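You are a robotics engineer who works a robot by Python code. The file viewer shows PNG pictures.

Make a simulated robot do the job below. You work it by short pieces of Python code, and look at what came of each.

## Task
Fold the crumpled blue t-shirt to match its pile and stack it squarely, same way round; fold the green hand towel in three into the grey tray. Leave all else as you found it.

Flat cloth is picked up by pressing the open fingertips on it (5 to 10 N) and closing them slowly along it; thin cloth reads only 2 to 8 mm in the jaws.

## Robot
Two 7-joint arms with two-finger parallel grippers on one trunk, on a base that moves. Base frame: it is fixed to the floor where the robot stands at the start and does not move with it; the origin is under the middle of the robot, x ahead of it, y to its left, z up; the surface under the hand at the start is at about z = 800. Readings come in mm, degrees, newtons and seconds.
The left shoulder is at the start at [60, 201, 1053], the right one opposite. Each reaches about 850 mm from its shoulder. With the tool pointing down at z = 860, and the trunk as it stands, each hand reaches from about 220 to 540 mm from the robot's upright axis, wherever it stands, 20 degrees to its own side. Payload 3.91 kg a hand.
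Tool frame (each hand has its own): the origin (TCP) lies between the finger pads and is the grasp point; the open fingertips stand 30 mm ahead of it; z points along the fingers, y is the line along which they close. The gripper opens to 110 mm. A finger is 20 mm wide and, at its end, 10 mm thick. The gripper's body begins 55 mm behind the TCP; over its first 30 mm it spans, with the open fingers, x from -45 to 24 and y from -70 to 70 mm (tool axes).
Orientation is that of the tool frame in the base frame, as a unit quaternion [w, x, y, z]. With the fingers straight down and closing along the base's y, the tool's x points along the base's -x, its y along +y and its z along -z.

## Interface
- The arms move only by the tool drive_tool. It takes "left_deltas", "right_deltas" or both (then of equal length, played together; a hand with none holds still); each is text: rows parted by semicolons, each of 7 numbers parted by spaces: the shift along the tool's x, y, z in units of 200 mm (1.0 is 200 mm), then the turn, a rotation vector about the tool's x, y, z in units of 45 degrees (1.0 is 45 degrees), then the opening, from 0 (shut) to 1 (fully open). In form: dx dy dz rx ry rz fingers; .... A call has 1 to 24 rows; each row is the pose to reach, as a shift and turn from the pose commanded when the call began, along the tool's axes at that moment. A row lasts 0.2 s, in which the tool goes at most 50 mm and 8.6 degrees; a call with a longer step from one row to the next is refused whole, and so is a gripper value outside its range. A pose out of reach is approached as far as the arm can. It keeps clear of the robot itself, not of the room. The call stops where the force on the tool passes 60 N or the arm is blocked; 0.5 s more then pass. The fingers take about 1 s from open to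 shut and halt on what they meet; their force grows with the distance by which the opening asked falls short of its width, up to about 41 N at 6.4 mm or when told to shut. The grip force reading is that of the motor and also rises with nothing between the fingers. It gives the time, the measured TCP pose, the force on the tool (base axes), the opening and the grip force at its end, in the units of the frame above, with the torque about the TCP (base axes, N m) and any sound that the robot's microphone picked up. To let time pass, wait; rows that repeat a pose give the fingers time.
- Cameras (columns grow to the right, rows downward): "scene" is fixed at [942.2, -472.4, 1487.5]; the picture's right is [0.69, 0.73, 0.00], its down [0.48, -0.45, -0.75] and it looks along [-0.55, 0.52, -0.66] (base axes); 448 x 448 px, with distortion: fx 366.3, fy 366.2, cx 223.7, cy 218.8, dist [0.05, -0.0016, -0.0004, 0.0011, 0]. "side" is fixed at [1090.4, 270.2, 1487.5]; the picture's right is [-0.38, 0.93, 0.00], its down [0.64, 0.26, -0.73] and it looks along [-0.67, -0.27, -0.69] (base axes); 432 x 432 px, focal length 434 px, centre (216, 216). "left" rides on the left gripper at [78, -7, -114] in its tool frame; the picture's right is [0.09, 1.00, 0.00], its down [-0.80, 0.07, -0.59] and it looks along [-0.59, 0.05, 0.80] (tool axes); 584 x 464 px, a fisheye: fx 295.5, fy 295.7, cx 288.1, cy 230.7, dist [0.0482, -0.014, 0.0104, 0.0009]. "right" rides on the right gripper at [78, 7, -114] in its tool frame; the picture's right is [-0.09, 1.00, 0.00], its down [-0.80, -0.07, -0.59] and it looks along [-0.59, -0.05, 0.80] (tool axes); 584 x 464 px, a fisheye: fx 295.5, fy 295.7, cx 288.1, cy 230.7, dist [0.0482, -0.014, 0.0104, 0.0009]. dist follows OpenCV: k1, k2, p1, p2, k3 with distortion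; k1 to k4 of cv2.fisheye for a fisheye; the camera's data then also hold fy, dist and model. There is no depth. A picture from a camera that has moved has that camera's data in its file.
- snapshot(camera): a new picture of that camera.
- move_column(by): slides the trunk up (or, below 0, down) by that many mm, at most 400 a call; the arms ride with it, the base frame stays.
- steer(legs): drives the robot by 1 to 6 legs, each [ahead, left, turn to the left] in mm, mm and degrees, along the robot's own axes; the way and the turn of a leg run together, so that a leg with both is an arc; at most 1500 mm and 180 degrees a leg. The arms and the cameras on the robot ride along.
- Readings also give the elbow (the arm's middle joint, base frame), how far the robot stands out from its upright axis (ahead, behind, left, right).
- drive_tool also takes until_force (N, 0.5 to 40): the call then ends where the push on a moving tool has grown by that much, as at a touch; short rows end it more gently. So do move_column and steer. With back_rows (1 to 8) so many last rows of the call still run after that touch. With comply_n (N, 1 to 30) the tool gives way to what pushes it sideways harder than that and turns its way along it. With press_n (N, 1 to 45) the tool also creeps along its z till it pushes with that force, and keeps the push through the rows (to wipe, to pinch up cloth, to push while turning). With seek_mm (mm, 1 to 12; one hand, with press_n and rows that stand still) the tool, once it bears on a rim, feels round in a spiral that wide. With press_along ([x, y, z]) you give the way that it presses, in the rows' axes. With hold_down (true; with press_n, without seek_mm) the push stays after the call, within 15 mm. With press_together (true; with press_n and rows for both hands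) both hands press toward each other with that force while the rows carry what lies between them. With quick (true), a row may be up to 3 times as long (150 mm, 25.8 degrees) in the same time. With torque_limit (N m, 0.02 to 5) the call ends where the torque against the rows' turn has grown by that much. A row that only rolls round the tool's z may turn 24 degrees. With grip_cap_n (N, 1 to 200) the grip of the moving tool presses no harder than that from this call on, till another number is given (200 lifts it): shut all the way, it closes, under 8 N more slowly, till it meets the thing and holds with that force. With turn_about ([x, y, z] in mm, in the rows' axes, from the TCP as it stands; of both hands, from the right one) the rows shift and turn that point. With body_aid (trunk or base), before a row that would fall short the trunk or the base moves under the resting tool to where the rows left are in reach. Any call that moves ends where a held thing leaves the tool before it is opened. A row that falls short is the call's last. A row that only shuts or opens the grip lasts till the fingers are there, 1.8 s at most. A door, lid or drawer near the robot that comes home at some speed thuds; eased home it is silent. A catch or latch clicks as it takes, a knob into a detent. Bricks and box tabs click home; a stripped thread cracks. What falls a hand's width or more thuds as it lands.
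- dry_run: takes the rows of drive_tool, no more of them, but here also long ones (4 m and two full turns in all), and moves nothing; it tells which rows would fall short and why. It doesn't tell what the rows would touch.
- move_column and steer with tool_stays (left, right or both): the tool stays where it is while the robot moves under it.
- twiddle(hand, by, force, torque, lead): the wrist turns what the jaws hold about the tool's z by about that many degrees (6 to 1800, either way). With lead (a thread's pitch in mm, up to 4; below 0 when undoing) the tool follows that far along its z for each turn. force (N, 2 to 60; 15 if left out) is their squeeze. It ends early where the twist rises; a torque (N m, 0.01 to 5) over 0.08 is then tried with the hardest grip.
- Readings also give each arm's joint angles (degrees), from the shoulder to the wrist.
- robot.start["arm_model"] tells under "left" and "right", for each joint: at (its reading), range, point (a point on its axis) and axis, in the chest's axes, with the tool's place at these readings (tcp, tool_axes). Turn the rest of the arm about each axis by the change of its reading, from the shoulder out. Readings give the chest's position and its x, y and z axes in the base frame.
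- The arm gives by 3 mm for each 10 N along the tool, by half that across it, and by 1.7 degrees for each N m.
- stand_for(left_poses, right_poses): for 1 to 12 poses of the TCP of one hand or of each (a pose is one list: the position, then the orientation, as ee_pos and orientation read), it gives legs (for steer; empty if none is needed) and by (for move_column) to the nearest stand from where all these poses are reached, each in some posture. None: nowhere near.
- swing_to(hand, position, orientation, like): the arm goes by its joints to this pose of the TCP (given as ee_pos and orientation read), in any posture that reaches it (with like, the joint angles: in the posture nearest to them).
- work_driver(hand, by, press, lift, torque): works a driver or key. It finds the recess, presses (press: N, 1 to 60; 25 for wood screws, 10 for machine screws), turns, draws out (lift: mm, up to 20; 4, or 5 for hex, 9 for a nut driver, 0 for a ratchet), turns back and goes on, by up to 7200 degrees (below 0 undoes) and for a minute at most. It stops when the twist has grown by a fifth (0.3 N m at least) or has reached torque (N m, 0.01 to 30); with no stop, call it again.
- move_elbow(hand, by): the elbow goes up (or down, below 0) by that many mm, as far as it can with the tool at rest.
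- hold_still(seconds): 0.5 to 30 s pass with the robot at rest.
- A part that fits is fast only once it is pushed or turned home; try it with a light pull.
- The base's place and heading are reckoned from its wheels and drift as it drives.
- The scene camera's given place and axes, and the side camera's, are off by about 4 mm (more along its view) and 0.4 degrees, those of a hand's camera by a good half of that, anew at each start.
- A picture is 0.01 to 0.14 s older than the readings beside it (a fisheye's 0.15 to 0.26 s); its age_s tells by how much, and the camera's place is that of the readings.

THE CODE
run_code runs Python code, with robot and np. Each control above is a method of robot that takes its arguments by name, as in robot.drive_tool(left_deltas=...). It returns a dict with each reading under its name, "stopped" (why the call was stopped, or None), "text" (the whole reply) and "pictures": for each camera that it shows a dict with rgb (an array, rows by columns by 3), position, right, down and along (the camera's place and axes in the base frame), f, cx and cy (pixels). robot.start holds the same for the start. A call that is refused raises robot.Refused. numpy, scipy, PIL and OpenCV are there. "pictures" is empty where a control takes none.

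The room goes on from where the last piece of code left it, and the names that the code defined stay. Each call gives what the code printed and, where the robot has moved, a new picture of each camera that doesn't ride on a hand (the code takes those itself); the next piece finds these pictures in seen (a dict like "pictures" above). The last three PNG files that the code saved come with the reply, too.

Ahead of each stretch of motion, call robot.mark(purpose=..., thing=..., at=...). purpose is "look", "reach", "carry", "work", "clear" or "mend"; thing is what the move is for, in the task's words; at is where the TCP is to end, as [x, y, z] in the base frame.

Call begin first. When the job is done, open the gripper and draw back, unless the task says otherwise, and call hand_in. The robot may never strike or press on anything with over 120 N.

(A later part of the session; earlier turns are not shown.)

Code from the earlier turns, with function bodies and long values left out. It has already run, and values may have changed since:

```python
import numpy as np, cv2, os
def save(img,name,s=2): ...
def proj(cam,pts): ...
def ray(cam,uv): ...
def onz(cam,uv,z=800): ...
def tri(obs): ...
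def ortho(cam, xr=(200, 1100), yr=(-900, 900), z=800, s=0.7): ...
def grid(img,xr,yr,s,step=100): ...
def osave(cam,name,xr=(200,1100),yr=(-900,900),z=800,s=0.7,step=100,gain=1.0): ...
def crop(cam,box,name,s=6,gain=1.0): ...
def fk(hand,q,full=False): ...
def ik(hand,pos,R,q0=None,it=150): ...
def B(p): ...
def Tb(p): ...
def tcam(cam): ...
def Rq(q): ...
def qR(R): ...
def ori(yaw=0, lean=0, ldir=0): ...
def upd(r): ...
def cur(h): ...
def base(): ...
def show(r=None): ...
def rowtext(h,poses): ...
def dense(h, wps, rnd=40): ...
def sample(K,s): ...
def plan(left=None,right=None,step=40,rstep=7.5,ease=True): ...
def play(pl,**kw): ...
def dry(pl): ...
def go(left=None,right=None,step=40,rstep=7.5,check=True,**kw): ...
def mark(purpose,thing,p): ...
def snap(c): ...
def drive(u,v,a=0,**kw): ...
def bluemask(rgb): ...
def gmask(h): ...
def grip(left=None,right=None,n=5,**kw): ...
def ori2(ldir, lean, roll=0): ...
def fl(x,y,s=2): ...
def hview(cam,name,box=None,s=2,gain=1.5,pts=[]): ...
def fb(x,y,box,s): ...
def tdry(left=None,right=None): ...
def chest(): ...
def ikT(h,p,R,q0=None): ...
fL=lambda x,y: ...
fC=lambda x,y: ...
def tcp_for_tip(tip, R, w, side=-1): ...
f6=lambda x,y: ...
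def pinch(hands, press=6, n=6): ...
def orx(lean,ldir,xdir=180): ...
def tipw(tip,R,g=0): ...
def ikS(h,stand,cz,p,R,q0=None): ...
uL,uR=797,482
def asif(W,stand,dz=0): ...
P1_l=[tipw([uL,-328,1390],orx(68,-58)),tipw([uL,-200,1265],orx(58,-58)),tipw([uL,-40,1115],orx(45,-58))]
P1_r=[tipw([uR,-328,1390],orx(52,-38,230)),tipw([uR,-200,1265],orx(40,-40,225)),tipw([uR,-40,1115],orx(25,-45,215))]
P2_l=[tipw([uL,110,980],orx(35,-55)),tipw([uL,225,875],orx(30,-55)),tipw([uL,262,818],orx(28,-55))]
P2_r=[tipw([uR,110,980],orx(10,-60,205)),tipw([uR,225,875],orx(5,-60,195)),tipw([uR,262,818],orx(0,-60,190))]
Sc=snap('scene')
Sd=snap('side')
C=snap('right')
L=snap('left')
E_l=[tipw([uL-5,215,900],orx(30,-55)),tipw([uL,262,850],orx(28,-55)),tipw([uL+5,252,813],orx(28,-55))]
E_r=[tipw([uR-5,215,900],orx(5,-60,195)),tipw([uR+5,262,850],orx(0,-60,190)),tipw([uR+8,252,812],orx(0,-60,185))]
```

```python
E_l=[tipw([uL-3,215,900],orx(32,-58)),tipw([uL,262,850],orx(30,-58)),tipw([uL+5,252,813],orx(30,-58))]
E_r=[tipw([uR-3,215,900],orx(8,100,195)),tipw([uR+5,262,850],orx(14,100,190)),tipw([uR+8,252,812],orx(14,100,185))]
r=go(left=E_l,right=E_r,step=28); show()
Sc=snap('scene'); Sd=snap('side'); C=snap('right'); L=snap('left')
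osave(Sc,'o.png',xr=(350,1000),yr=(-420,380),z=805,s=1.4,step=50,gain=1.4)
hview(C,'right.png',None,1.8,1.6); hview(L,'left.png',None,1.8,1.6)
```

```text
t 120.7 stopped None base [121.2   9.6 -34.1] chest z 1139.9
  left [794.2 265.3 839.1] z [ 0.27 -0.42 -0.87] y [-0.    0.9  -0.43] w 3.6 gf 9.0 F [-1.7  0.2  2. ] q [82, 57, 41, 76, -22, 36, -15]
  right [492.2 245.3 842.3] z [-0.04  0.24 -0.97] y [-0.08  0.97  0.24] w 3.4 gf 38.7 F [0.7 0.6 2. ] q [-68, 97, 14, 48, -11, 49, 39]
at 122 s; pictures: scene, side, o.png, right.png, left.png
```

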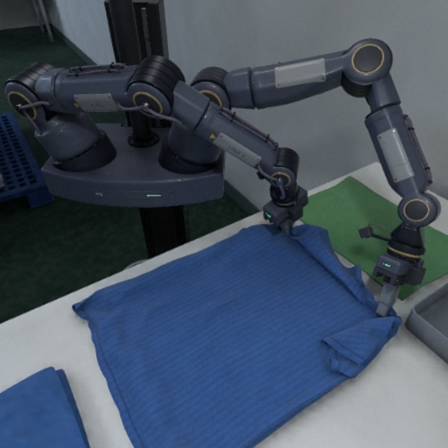

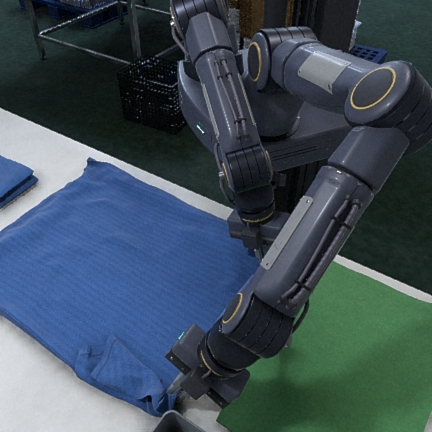

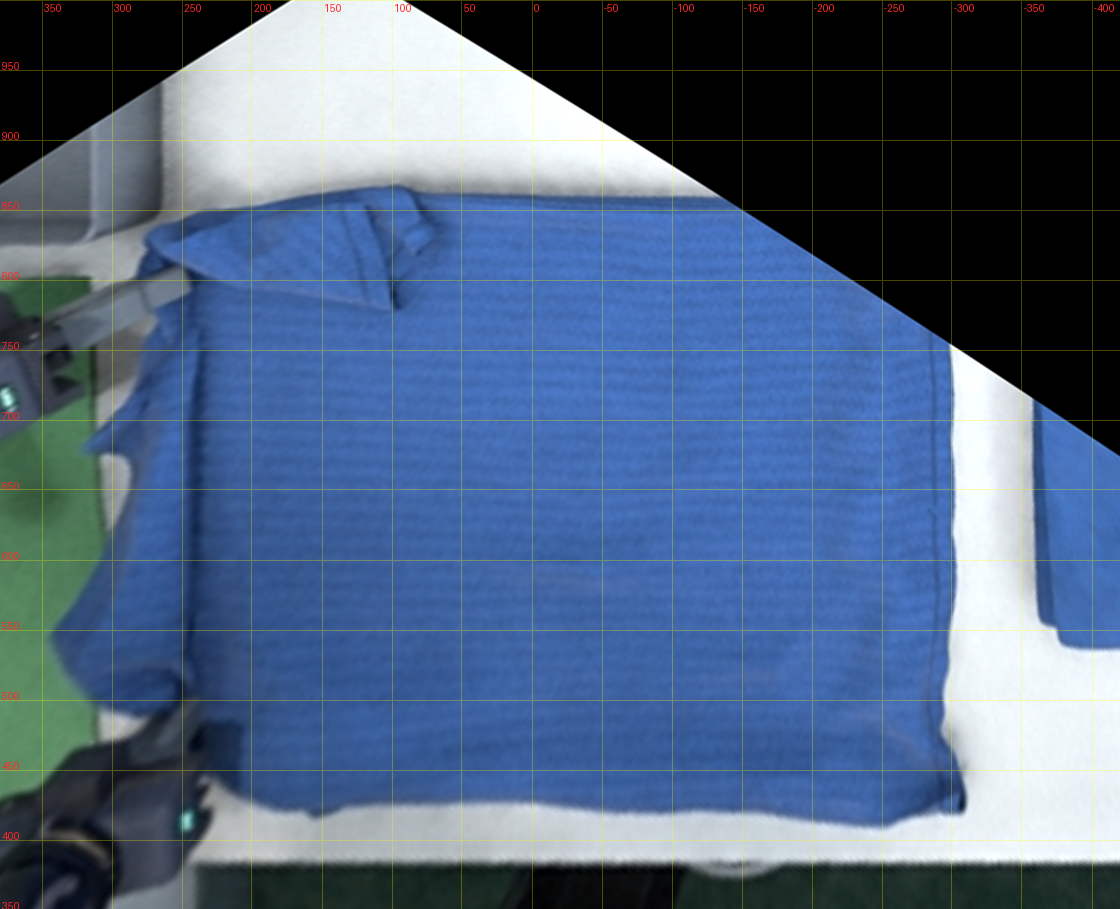

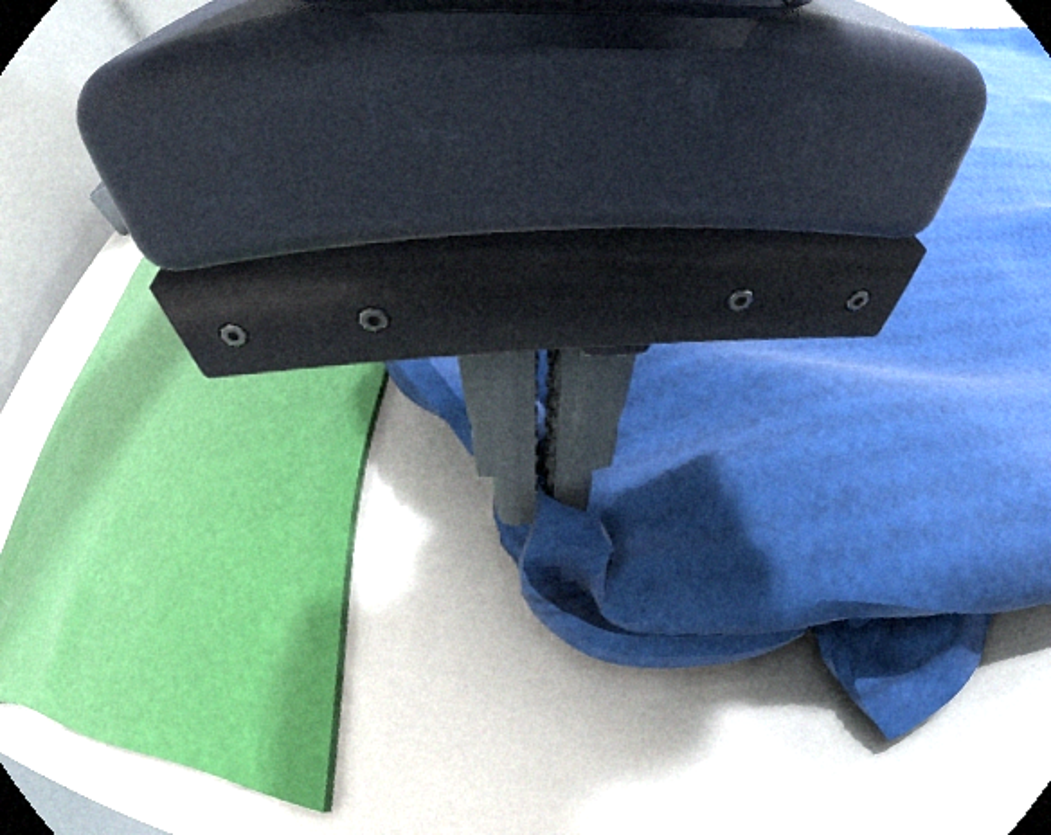

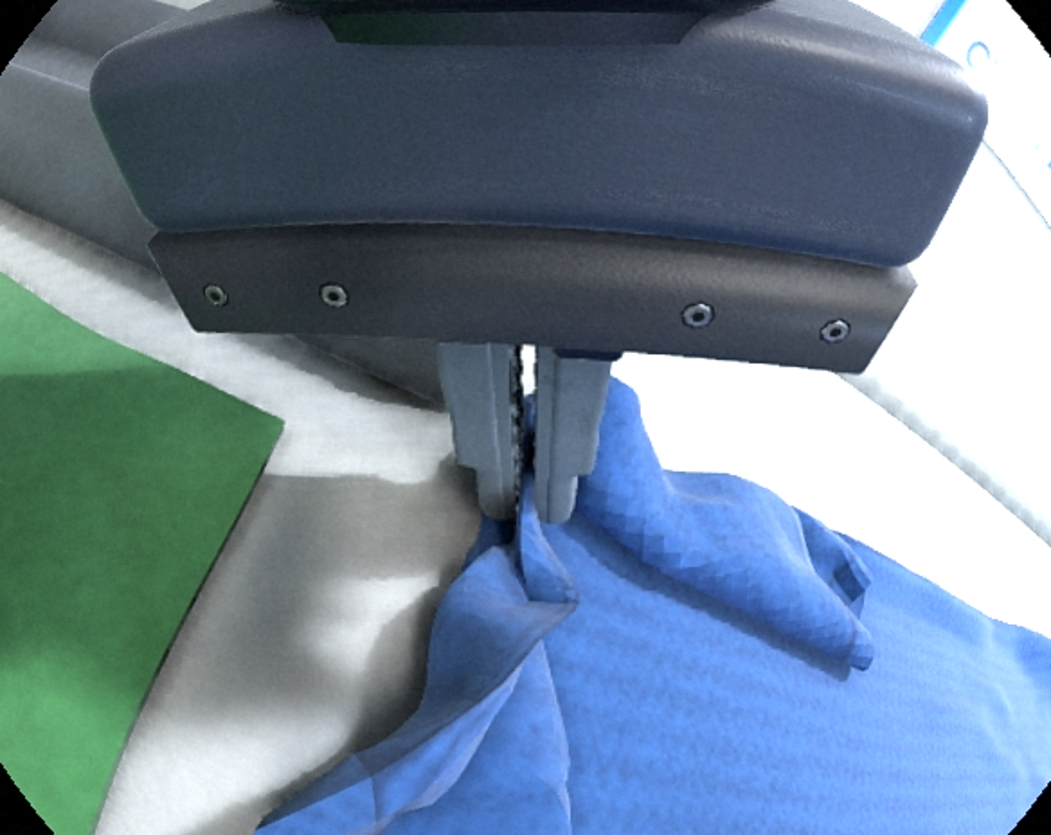

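```python
pl_,Rl=cur('left'); pr_,Rr=cur('right')
mark('clear','blue t-shirt',pl_+[0,0,120])
r=go(left=[(pl_+[-3,0,2],Rl,0.12),(pl_+[-3,0,6],Rl,0.27),(pl_+[-10,10,60],Rl,0.3),([740,230,1000],orx(15,-40),0.6)],
     right=[(pr_+[3,0,2],Rr,0.12),(pr_+[3,0,6],Rr,0.27),(pr_+[0,-10,60],Rr,0.3),([480,100,1000],orx(5,0),0.6)],step=35); show()
mark('reach','blue t-shirt',[740,130,1030])
r=go(left=[([800,-20,1060],ori(-34,12,-34),0.6)],right=[([500,-330,1060],ori(-34,12,-34),0.6)],step=45,check=True) if False else None
Sc=snap('scene'); osave(Sc,'o.png',xr=(350,1000),yr=(-420,380),z=805,s=1.4,step=50,gain=1.4)
```

```text
t 124.8 stopped None base [121.2   9.6 -34.1] chest z 1139.9
  left [739.9 229.4 999.6] z [ 0.2  -0.17 -0.96] y [-0.    0.98 -0.18] w 66.5 gf 0.2 F [ 0.1 -0.1  0.1] q [74, 25, 35, 96, -25, 41, 4]
  right [479.6  99.4 999. ] z [ 0.09  0.01 -1.  ] y [-0.    1.    0.01] w 65.9 gf 0.1 F [-0.4  0.  -0.3] q [-67, 64, 3, 80, -16, 52, 46]
at 125 s; pictures: scene, side, o.png
```

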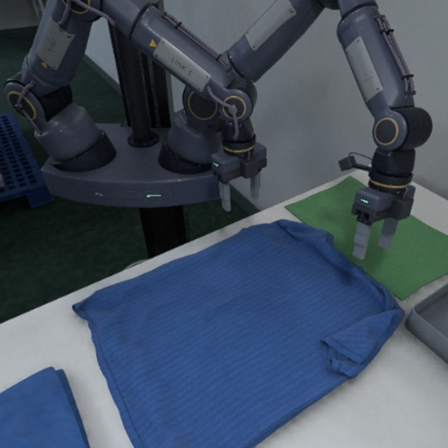

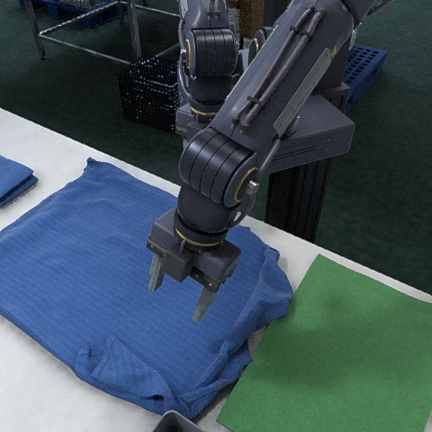

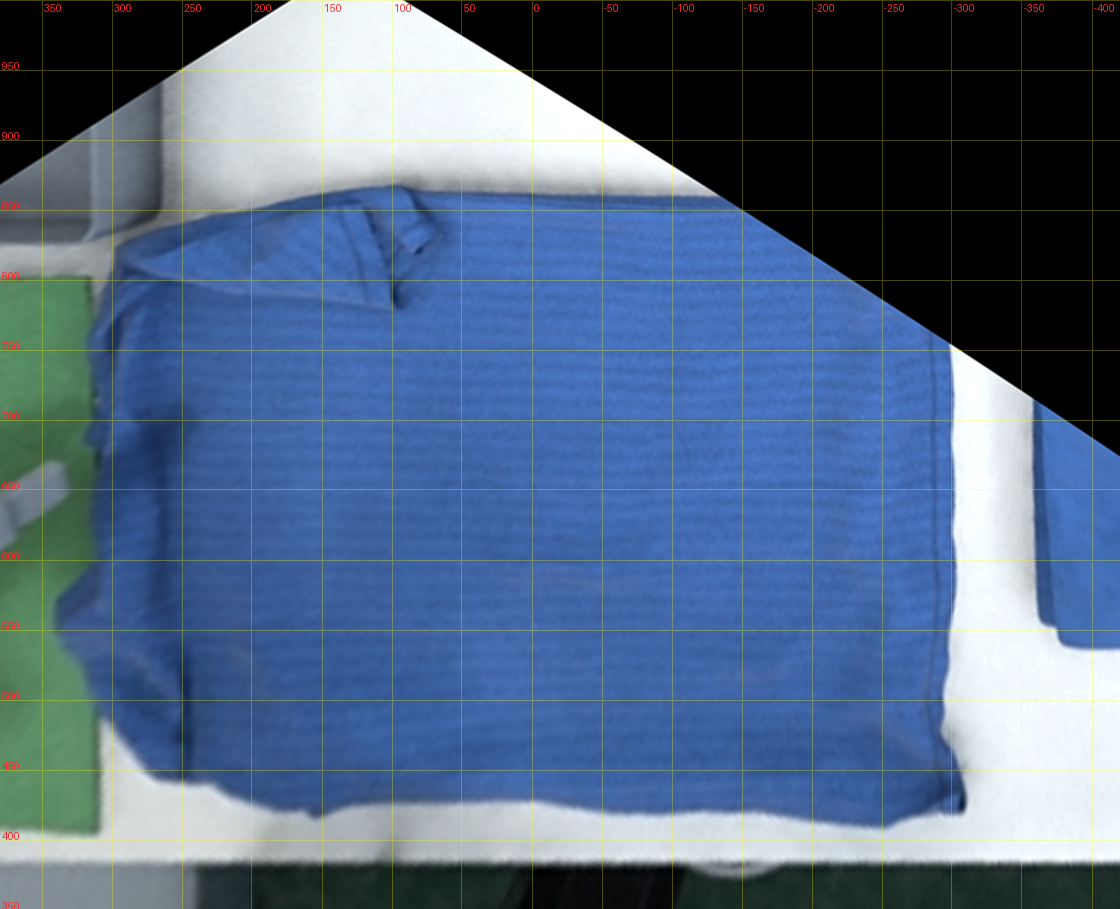

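```python
C=snap('right'); L=snap('left'); Sd=snap('side')
hview(C,'right.png',(20,170,480,464),2.5,1.7); hview(L,'left.png',(130,170,560,464),2.7,1.7)
crop(Sd,(50,220,310,432),'c2.png',4.4,1.8)
```

```text
at 125 s; pictures: right.png, left.png, c2.png
```

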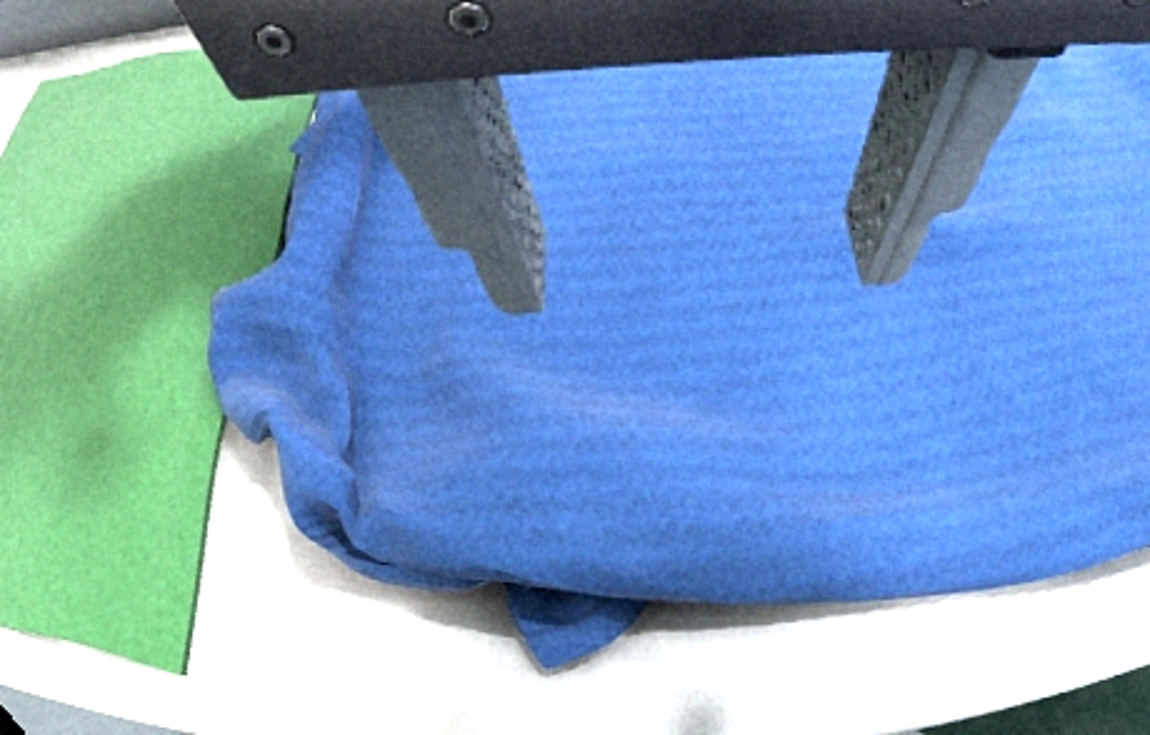

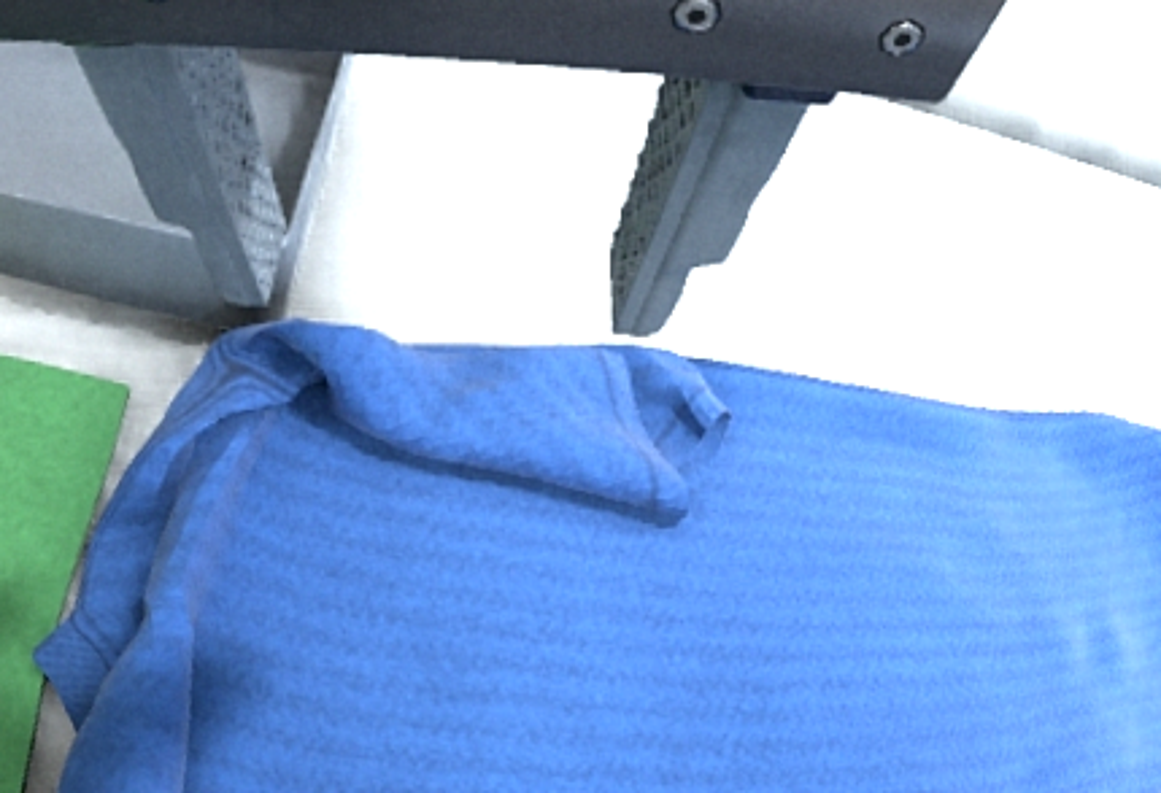

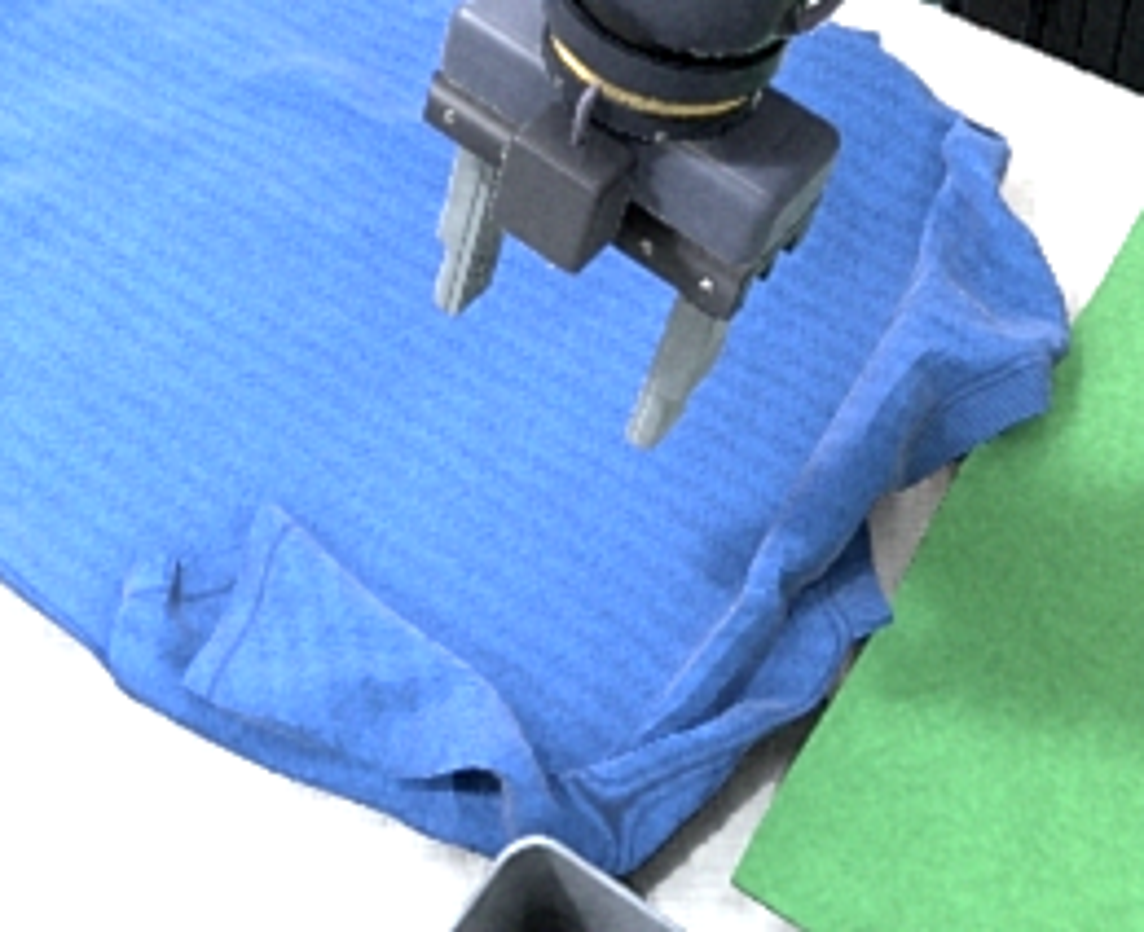

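```python
print(onz(C,fb(548,670,(20,170),2.5),803),onz(C,fb(508,588,(20,170),2.5),803),onz(C,fb(645,603,(20,170),2.5),803))
mark('reach','blue t-shirt',[410,160,900])
r=drive(100,-50,0,tool_stays='both'); show()
r=go(right=[([450,-120,990],ori(45),0.5),([425,-290,915],ori(90),0.5)],
     left=[([600,200,990],ori(-15),0.5),([415,165,915],ori(-45),0.5)],step=45); show()
C9=snap('right'); L9=snap('left')
hview(C9,'right.png',(110,170,480,464),3,1.7); hview(L9,'left.png',(110,170,480,464),3,1.9)
```

```text
[407.68675123 161.05564745 803.        ] [440.54983206 176.52639153 803.        ] [432.69105711 122.79091585 803.        ]
t 130.3 stopped None base [100.5 -56.9  -0.8] chest z 1141.0
  left [ 743.6  218.2 1000.3] z [ 0.19 -0.18 -0.96] y [ 0.01  0.98 -0.18] w 66.5 gf 0.0 F [0.1 0.1 0.2] q [26, 54, 34, 64, -42, 60, 11]
  right [480.6  92.  998.6] z [ 0.09  0.01 -1.  ] y [0.02 1.   0.01] w 65.9 gf 0.1 F [-0.2 -0.  -0.5] q [-55, 56, -8, 89, -13, 48, 59]
t 134.2 stopped None base [100.5 -56.9  -0.8] chest z 1141.0
  left [414.9 165.6 914.6] z [ 0. -0. -1.] y [0.71 0.71 0.  ] w 56.6 gf 0.2 F [0.2 0.  0.5] q [29, 34, 26, 135, -74, 35, 18]
  right [ 424.3 -290.8  914.4] z [-0.    0.01 -1.  ] y [-1.  0.  0.] w 54.0 gf 0.1 F [-0.1 -0.3 -0.2] q [5, 31, -4, 131, -52, 23, -50]
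at 134 s; pictures: scene, side, right.png, left.png
```

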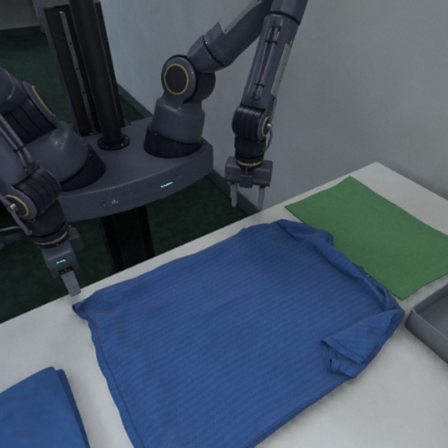

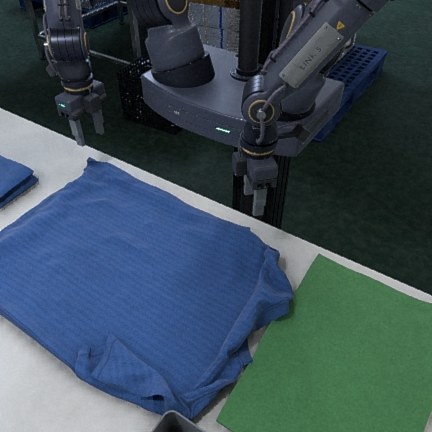

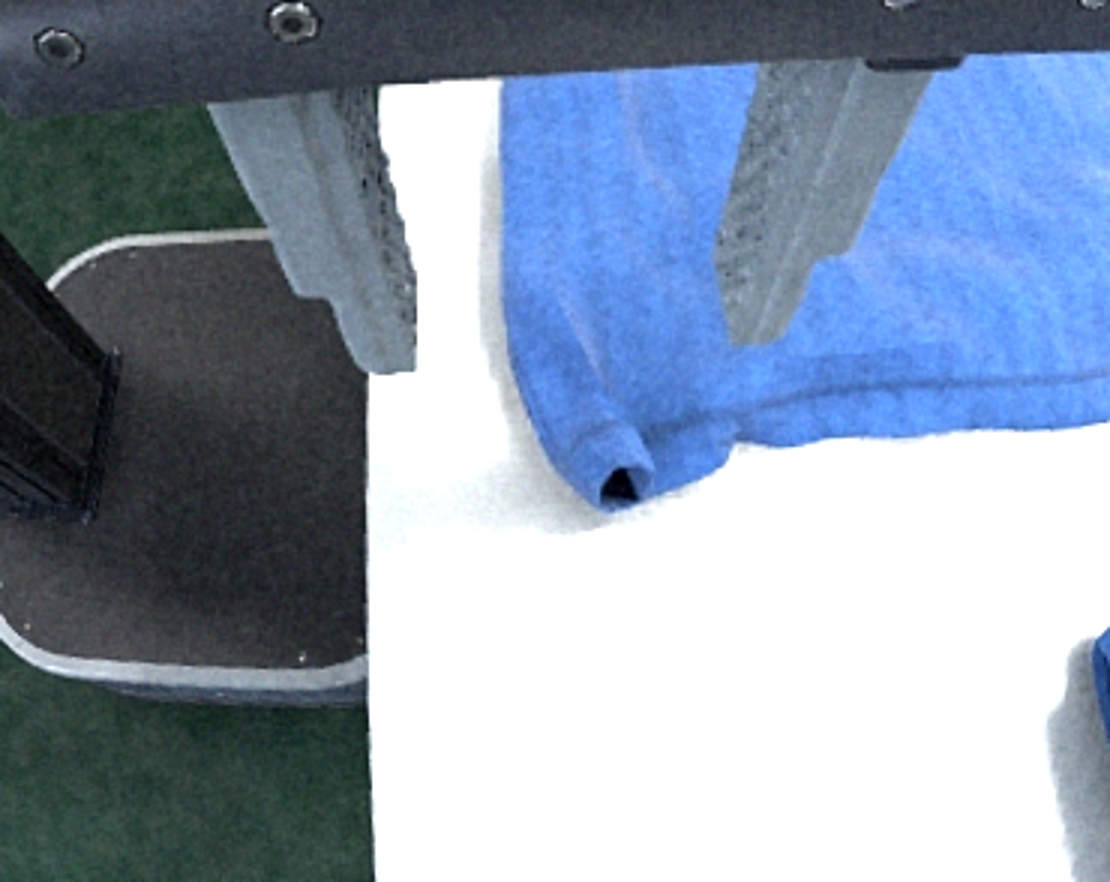

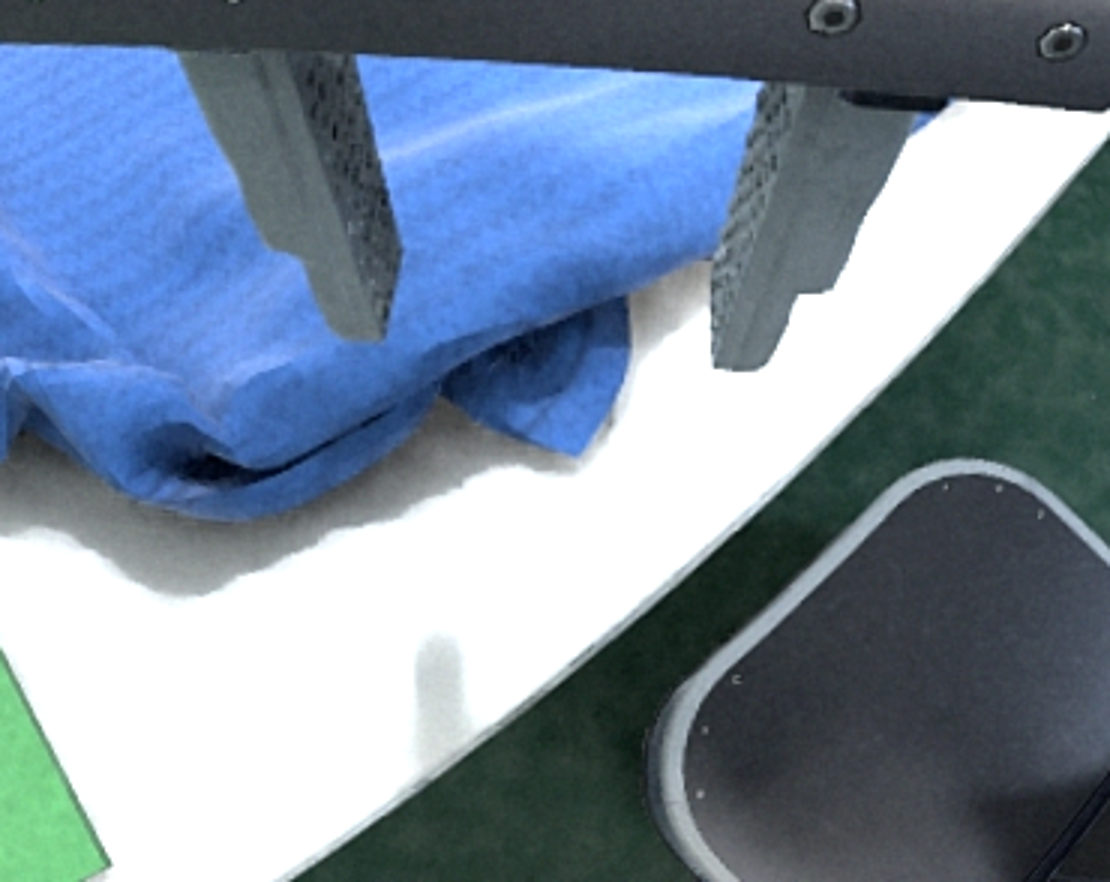

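```python
f9=lambda x,y: fb(x,y,(110,170),3)
print('tip',onz(L9,f9(580,457),805).round(0),onz(L9,f9(442,397),805).round(0),onz(L9,f9(627,298),805).round(0),'body edge',onz(L9,f9(540,325),825).round(0))
print(tri([(L9,f9(580,457)),(C,fb(548,670,(20,170),2.5))]))
print('corner',onz(C9,f9(605,512),812).round(0),onz(C9,f9(545,460),812).round(0),onz(C9,f9(512,370),810).round(0),onz(C9,f9(740,445),805).round(0),'table edge',onz(C9,f9(368,500),800).round(0),onz(L9,f9(730,530),800).round(0))
print('pile corner',onz(C9,f9(1098,640),808).round(0))
```

```text
tip [411. 162. 805.] [448. 180. 805.] [439. 120. 805.] body edge [440. 151. 825.]
(array([409.23657535, 161.32903329, 806.08417704]), [1.9, 1.9])
corner [ 435. -309.  812.] [ 421. -293.  812.] [ 414. -267.  810.] [ 473. -292.  805.] table edge [ 373. -297.  800.] [371. 144. 800.]
pile corner [ 559. -364.  808.]
at 134 s; pictures: none, as the robot has not moved
```

```python
fL2=lambda x,y: fb(x,y,(130,170),2.7)
print('far edge',[onz(L,fL2(*q),808).round(0) for q in [(760,369),(900,393),(1020,412)]],'neck',onz(L,fL2(33,657),808).round(0),'sleeve tip',onz(L,fL2(688,512),820).round(0))
gl=np.array([418,154,0.]); gr=np.array([427,-280,0.])
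mark('reach','blue t-shirt',gl+[0,0,832])
r=go(left=[(gl+[-3,0,870],ori(-5),0.55),(gl+[0,0,838],ori(0),0.55)],right=[(gr+[0,0,870],ori(90),0.5),(gr+[0,0,840],ori(90),0.5)],step=25)
L10=snap('left'); hview(L10,'left.png',(110,170,480,464),2.5,1.9)
r=pinch(['left','right']); show()
C10=snap('right'); L10=snap('left')
hview(C10,'right.png',(110,170,480,464),2.5,1.7); hview(L10,'left2.png',(110,170,480,464),2.5,1.9)
```

```text
far edge [array([864.,  45., 808.]), array([861., -42., 808.]), array([ 857., -134.,  808.])] neck [681. 328. 808.] sleeve tip [777. 100. 820.]
pressed left [417.3 154.3 832.6] [0.2, 0.0, 0.3]
pressed right [ 427.7 -279.9  835.6] [-0.1, -0.3, 0.4]
t 152.0 stopped None base [100.5 -56.9  -0.8] chest z 1141.5
  left [417.5 154.1 829.7] z [ 0.  0. -1.] y [0. 1. 0.] w 3.1 gf 11.1 F [ 0.5 -0.2  5.5] q [23, 52, 14, 130, -101, 31, 87]
  right [ 427.9 -280.4  833.2] z [ 0.01 -0.   -1.  ] y [-1.    0.   -0.01] w 3.2 gf 40.8 F [-0.2  0.5  6. ] q [-10, 53, -24, 127, -65, 1, -31]
at 152 s; pictures: scene, side, left.png, right.png, left2.png
```

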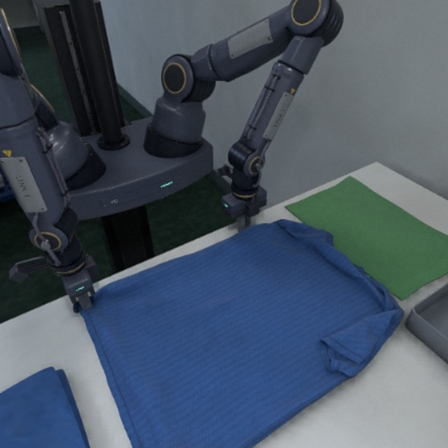

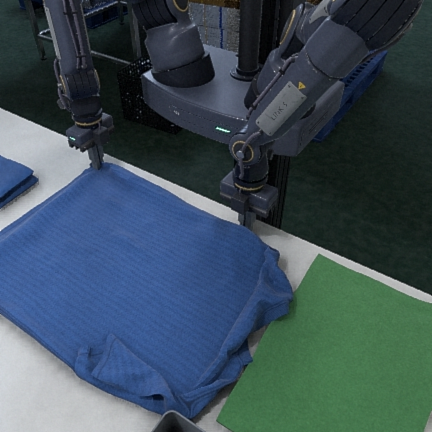

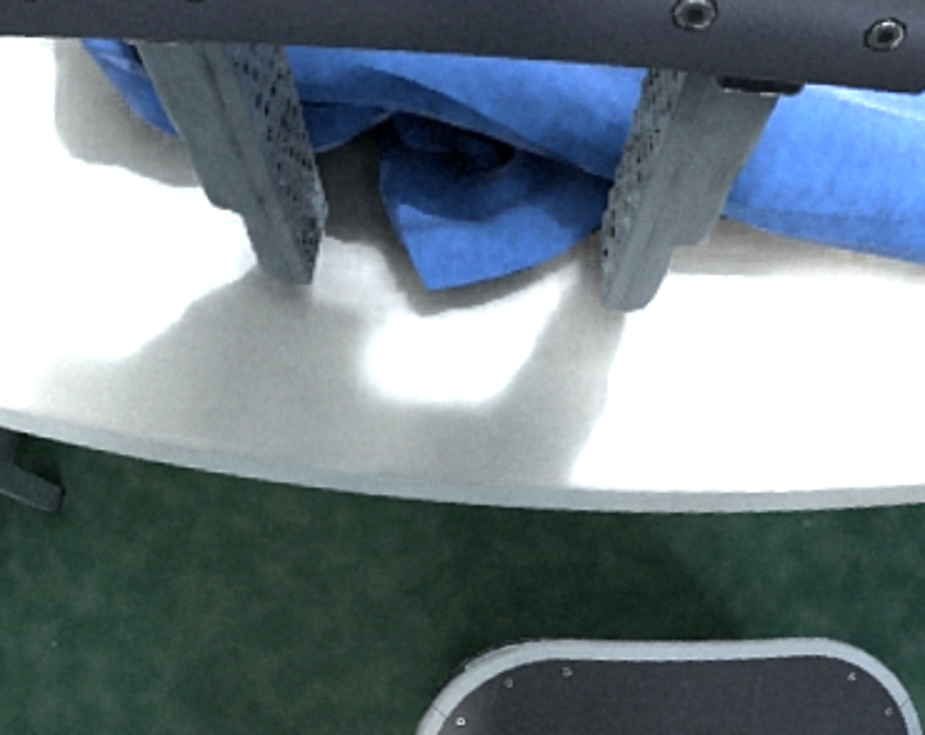

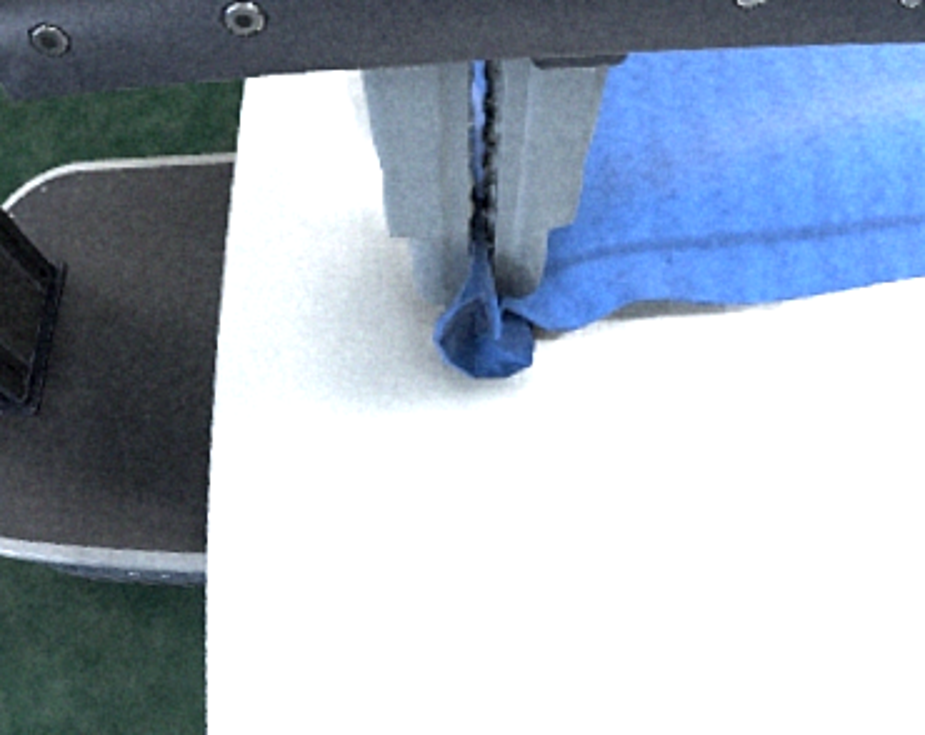

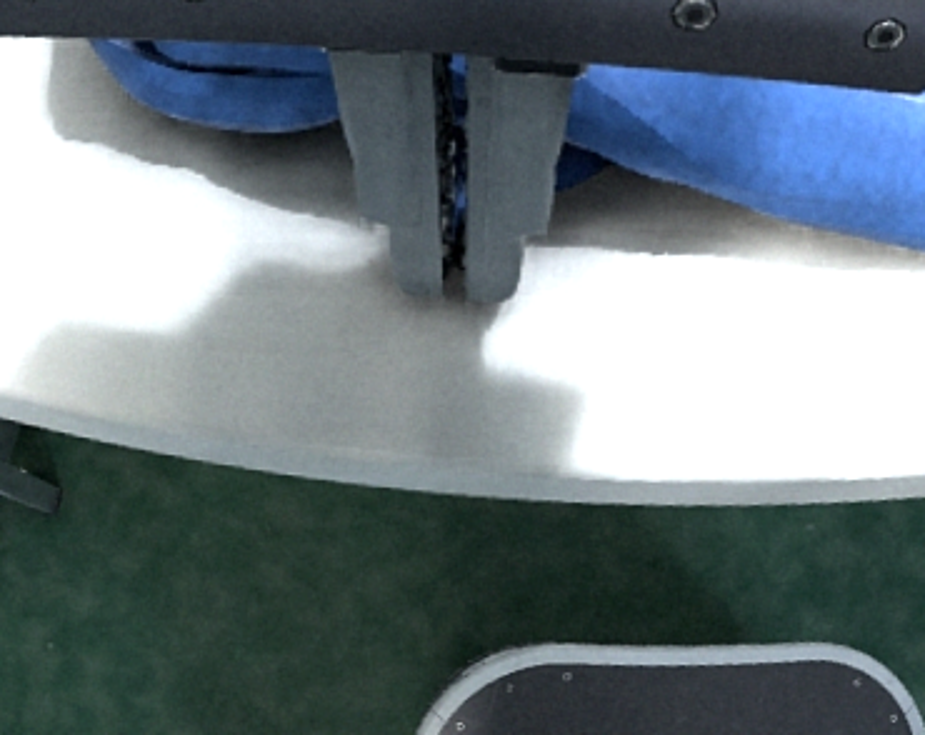

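```python
F_l=[tipw([395,160,860],ori(0)),tipw([440,168,950],ori(-20)),tipw([560,172,950],ori(-45,10,180)),tipw([650,175,875],ori(-60,20,180))]
F_r=[tipw([432,-282,820],ori(90)),tipw([460,-285,850],ori(90,10,180)),tipw([505,-287,852],ori(90,25,180)),tipw([535,-288,835],ori(90,40,180))]
mark('work','blue t-shirt',F_l[-1][0])
r=go(left=F_l,right=F_r,step=28); show()
Sc=snap('scene'); Sd=snap('side'); C=snap('right'); L=snap('left')
osave(Sc,'o.png',xr=(350,1000),yr=(-420,380),z=808,s=1.4,step=50,gain=1.4)
hview(C,'right.png',None,1.8,1.6); hview(L,'left.png',None,1.8,1.6)
```

```text
t 155.7 stopped None base [100.5 -56.9  -0.8] chest z 1141.3
  left [660.1 174.5 900.8] z [-0.35  0.   -0.94] y [ 0.81  0.5  -0.3 ] w 3.1 gf 11.6 F [0.4 0.1 0. ] q [20, 70, 34, 58, -51, 86, -39]
  right [ 553.3 -287.   855.3] z [-0.65 -0.   -0.76] y [-0.76  0.    0.65] w 3.1 gf 41.2 F [-1.  -0.2  0.3] q [13, 71, 11, 67, -30, 86, -75]
at 156 s; pictures: scene, side, o.png, right.png, left.png
```

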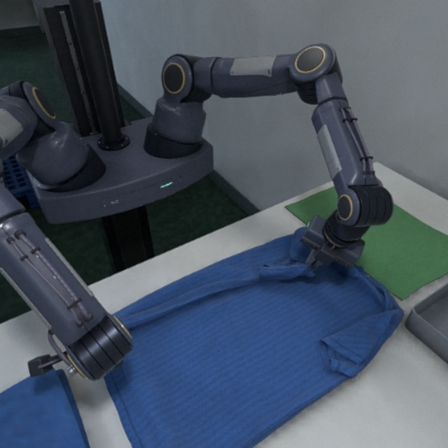

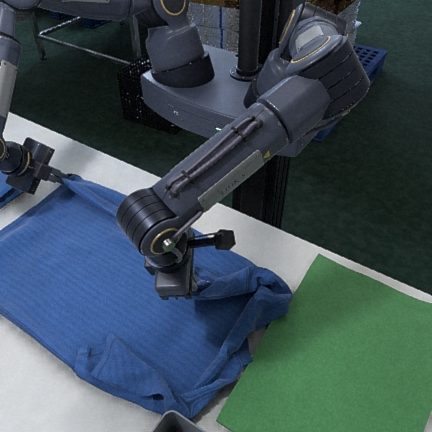

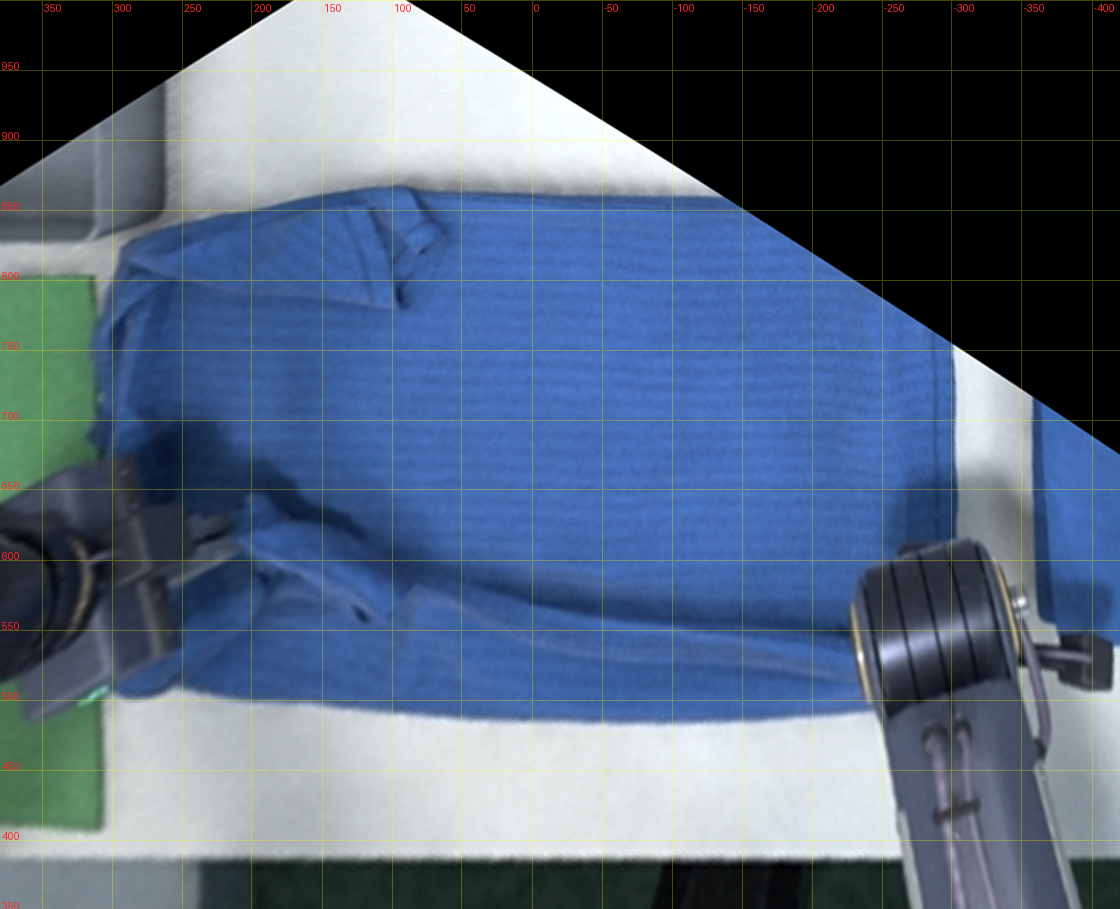

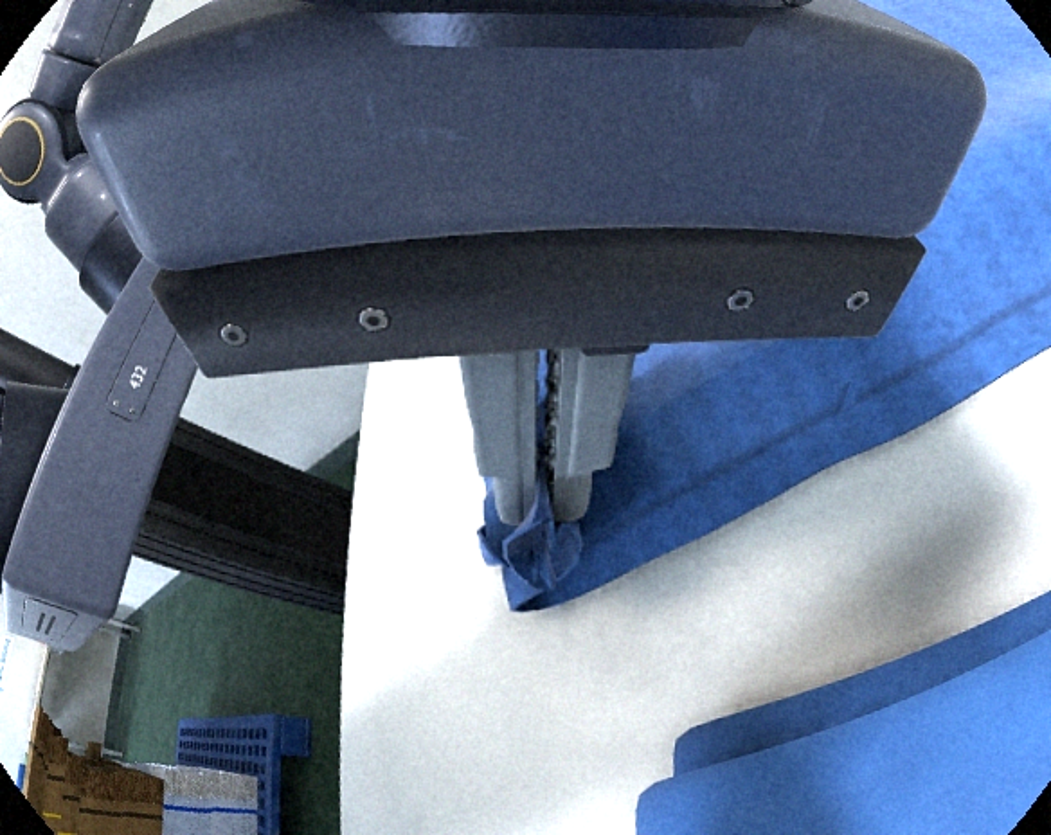

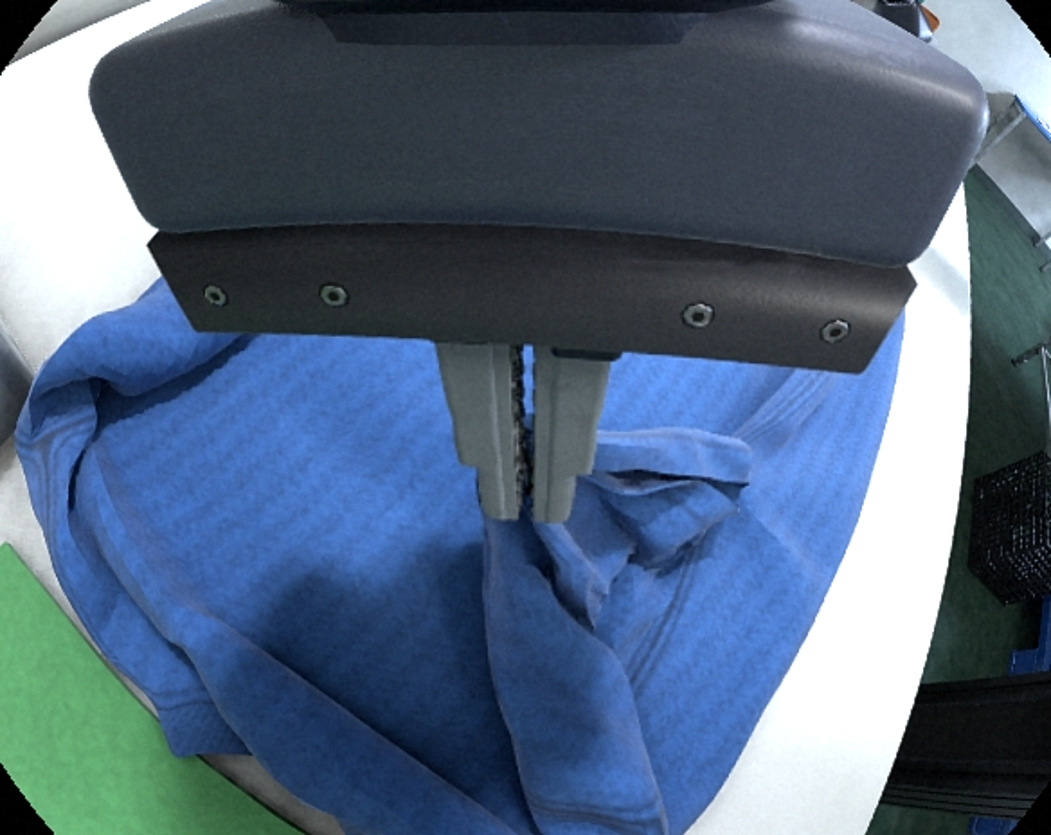

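```python
f18=lambda x,y: fb(x,y,(0,0),1.8)
print([onz(L,f18(*q),812).round(0).tolist() for q in [(903,330),(890,410),(860,500),(800,632),(720,775)]])
print('far',[onz(L,f18(*q),812).round(0).tolist() for q in [(160,281),(100,318)]],'neck',onz(L,f18(172,752),808).round(0))
print('hem fold',onz(C,f18(512,610),806).round(0),'hem',onz(C,f18(700,537),805).round(0),onz(C,f18(1000,377),805).round(0),'pile',onz(C,f18(680,738),815).round(0),onz(C,f18(640,795),830).round(0))
print('table edge',onz(L,f18(968,300),800).round(0),onz(L,f18(900,740),800).round(0),onz(C,f18(342,680),800).round(0))
```

```text
[[484.0, -169.0, 812.0], [481.0, -69.0, 812.0], [487.0, 20.0, 812.0], [495.0, 117.0, 812.0], [501.0, 200.0, 812.0]]
far [[847.0, 194.0, 812.0], [852.0, 228.0, 812.0]] neck [688. 325. 808.]
hem fold [ 499. -311.  806.] hem [ 572. -309.  805.] [ 668. -304.  805.] pile [ 559. -363.  815.] [ 554. -375.  830.]
table edge [ 382. -371.  800.] [376. 123. 800.] [ 377. -320.  800.]
at 156 s; pictures: none, as the robot has not moved
```

```python
Rl=ori(-60,25,180); Rr=ori(90,48,180)
mark('work','blue t-shirt',tipw([680,183,825],Rl)[0])
r=go(left=[tipw([680,183,825],Rl)],right=[tipw([545,-296,826],Rr)],step=20)
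mark('clear','blue t-shirt',[700,150,990])
pl_,_=cur('left'); pr_,_=cur('right')
r=go(left=[(pl_+[2,0,2],Rl,0.15),(pl_+[8,0,8],Rl,0.3),(pl_+[25,0,50],Rl,0.35),([680,140,990],ori(-45,0),0.5)],
     right=[(pr_+[2,0,3],Rr,0.12),(pr_+[10,0,10],Rr,0.25),(pr_+[45,0,45],Rr,0.3),([660,-300,990],ori(80,0),0.5)],step=35); show()
Sc=snap('scene'); Sd=snap('side'); C=snap('right'); L=snap('left')
osave(Sc,'o.png',xr=(350,1000),yr=(-420,380),z=812,s=1.4,step=50,gain=1.4)
hview(C,'right.png',None,1.8,1.6); hview(L,'left.png',None,1.8,1.6)
```

```text
t 159.6 stopped None base [100.5 -56.9  -0.8] chest z 1141.1
  left [680.1 139.9 990.1] z [-0.01 -0.   -1.  ] y [ 0.71  0.7  -0.01] w 55.3 gf 0.0 F [-0.1  0.1  0.2] q [18, 54, 36, 74, -52, 71, -15]
  right [ 659.7 -300.1  990.3] z [ 0.  0. -1.] y [-0.99  0.17  0.  ] w 53.6 gf 0.1 F [-0.  -0.4 -0.6] q [9, 46, 12, 78, -33, 61, -64]
at 160 s; pictures: scene, side, o.png, right.png, left.png
```

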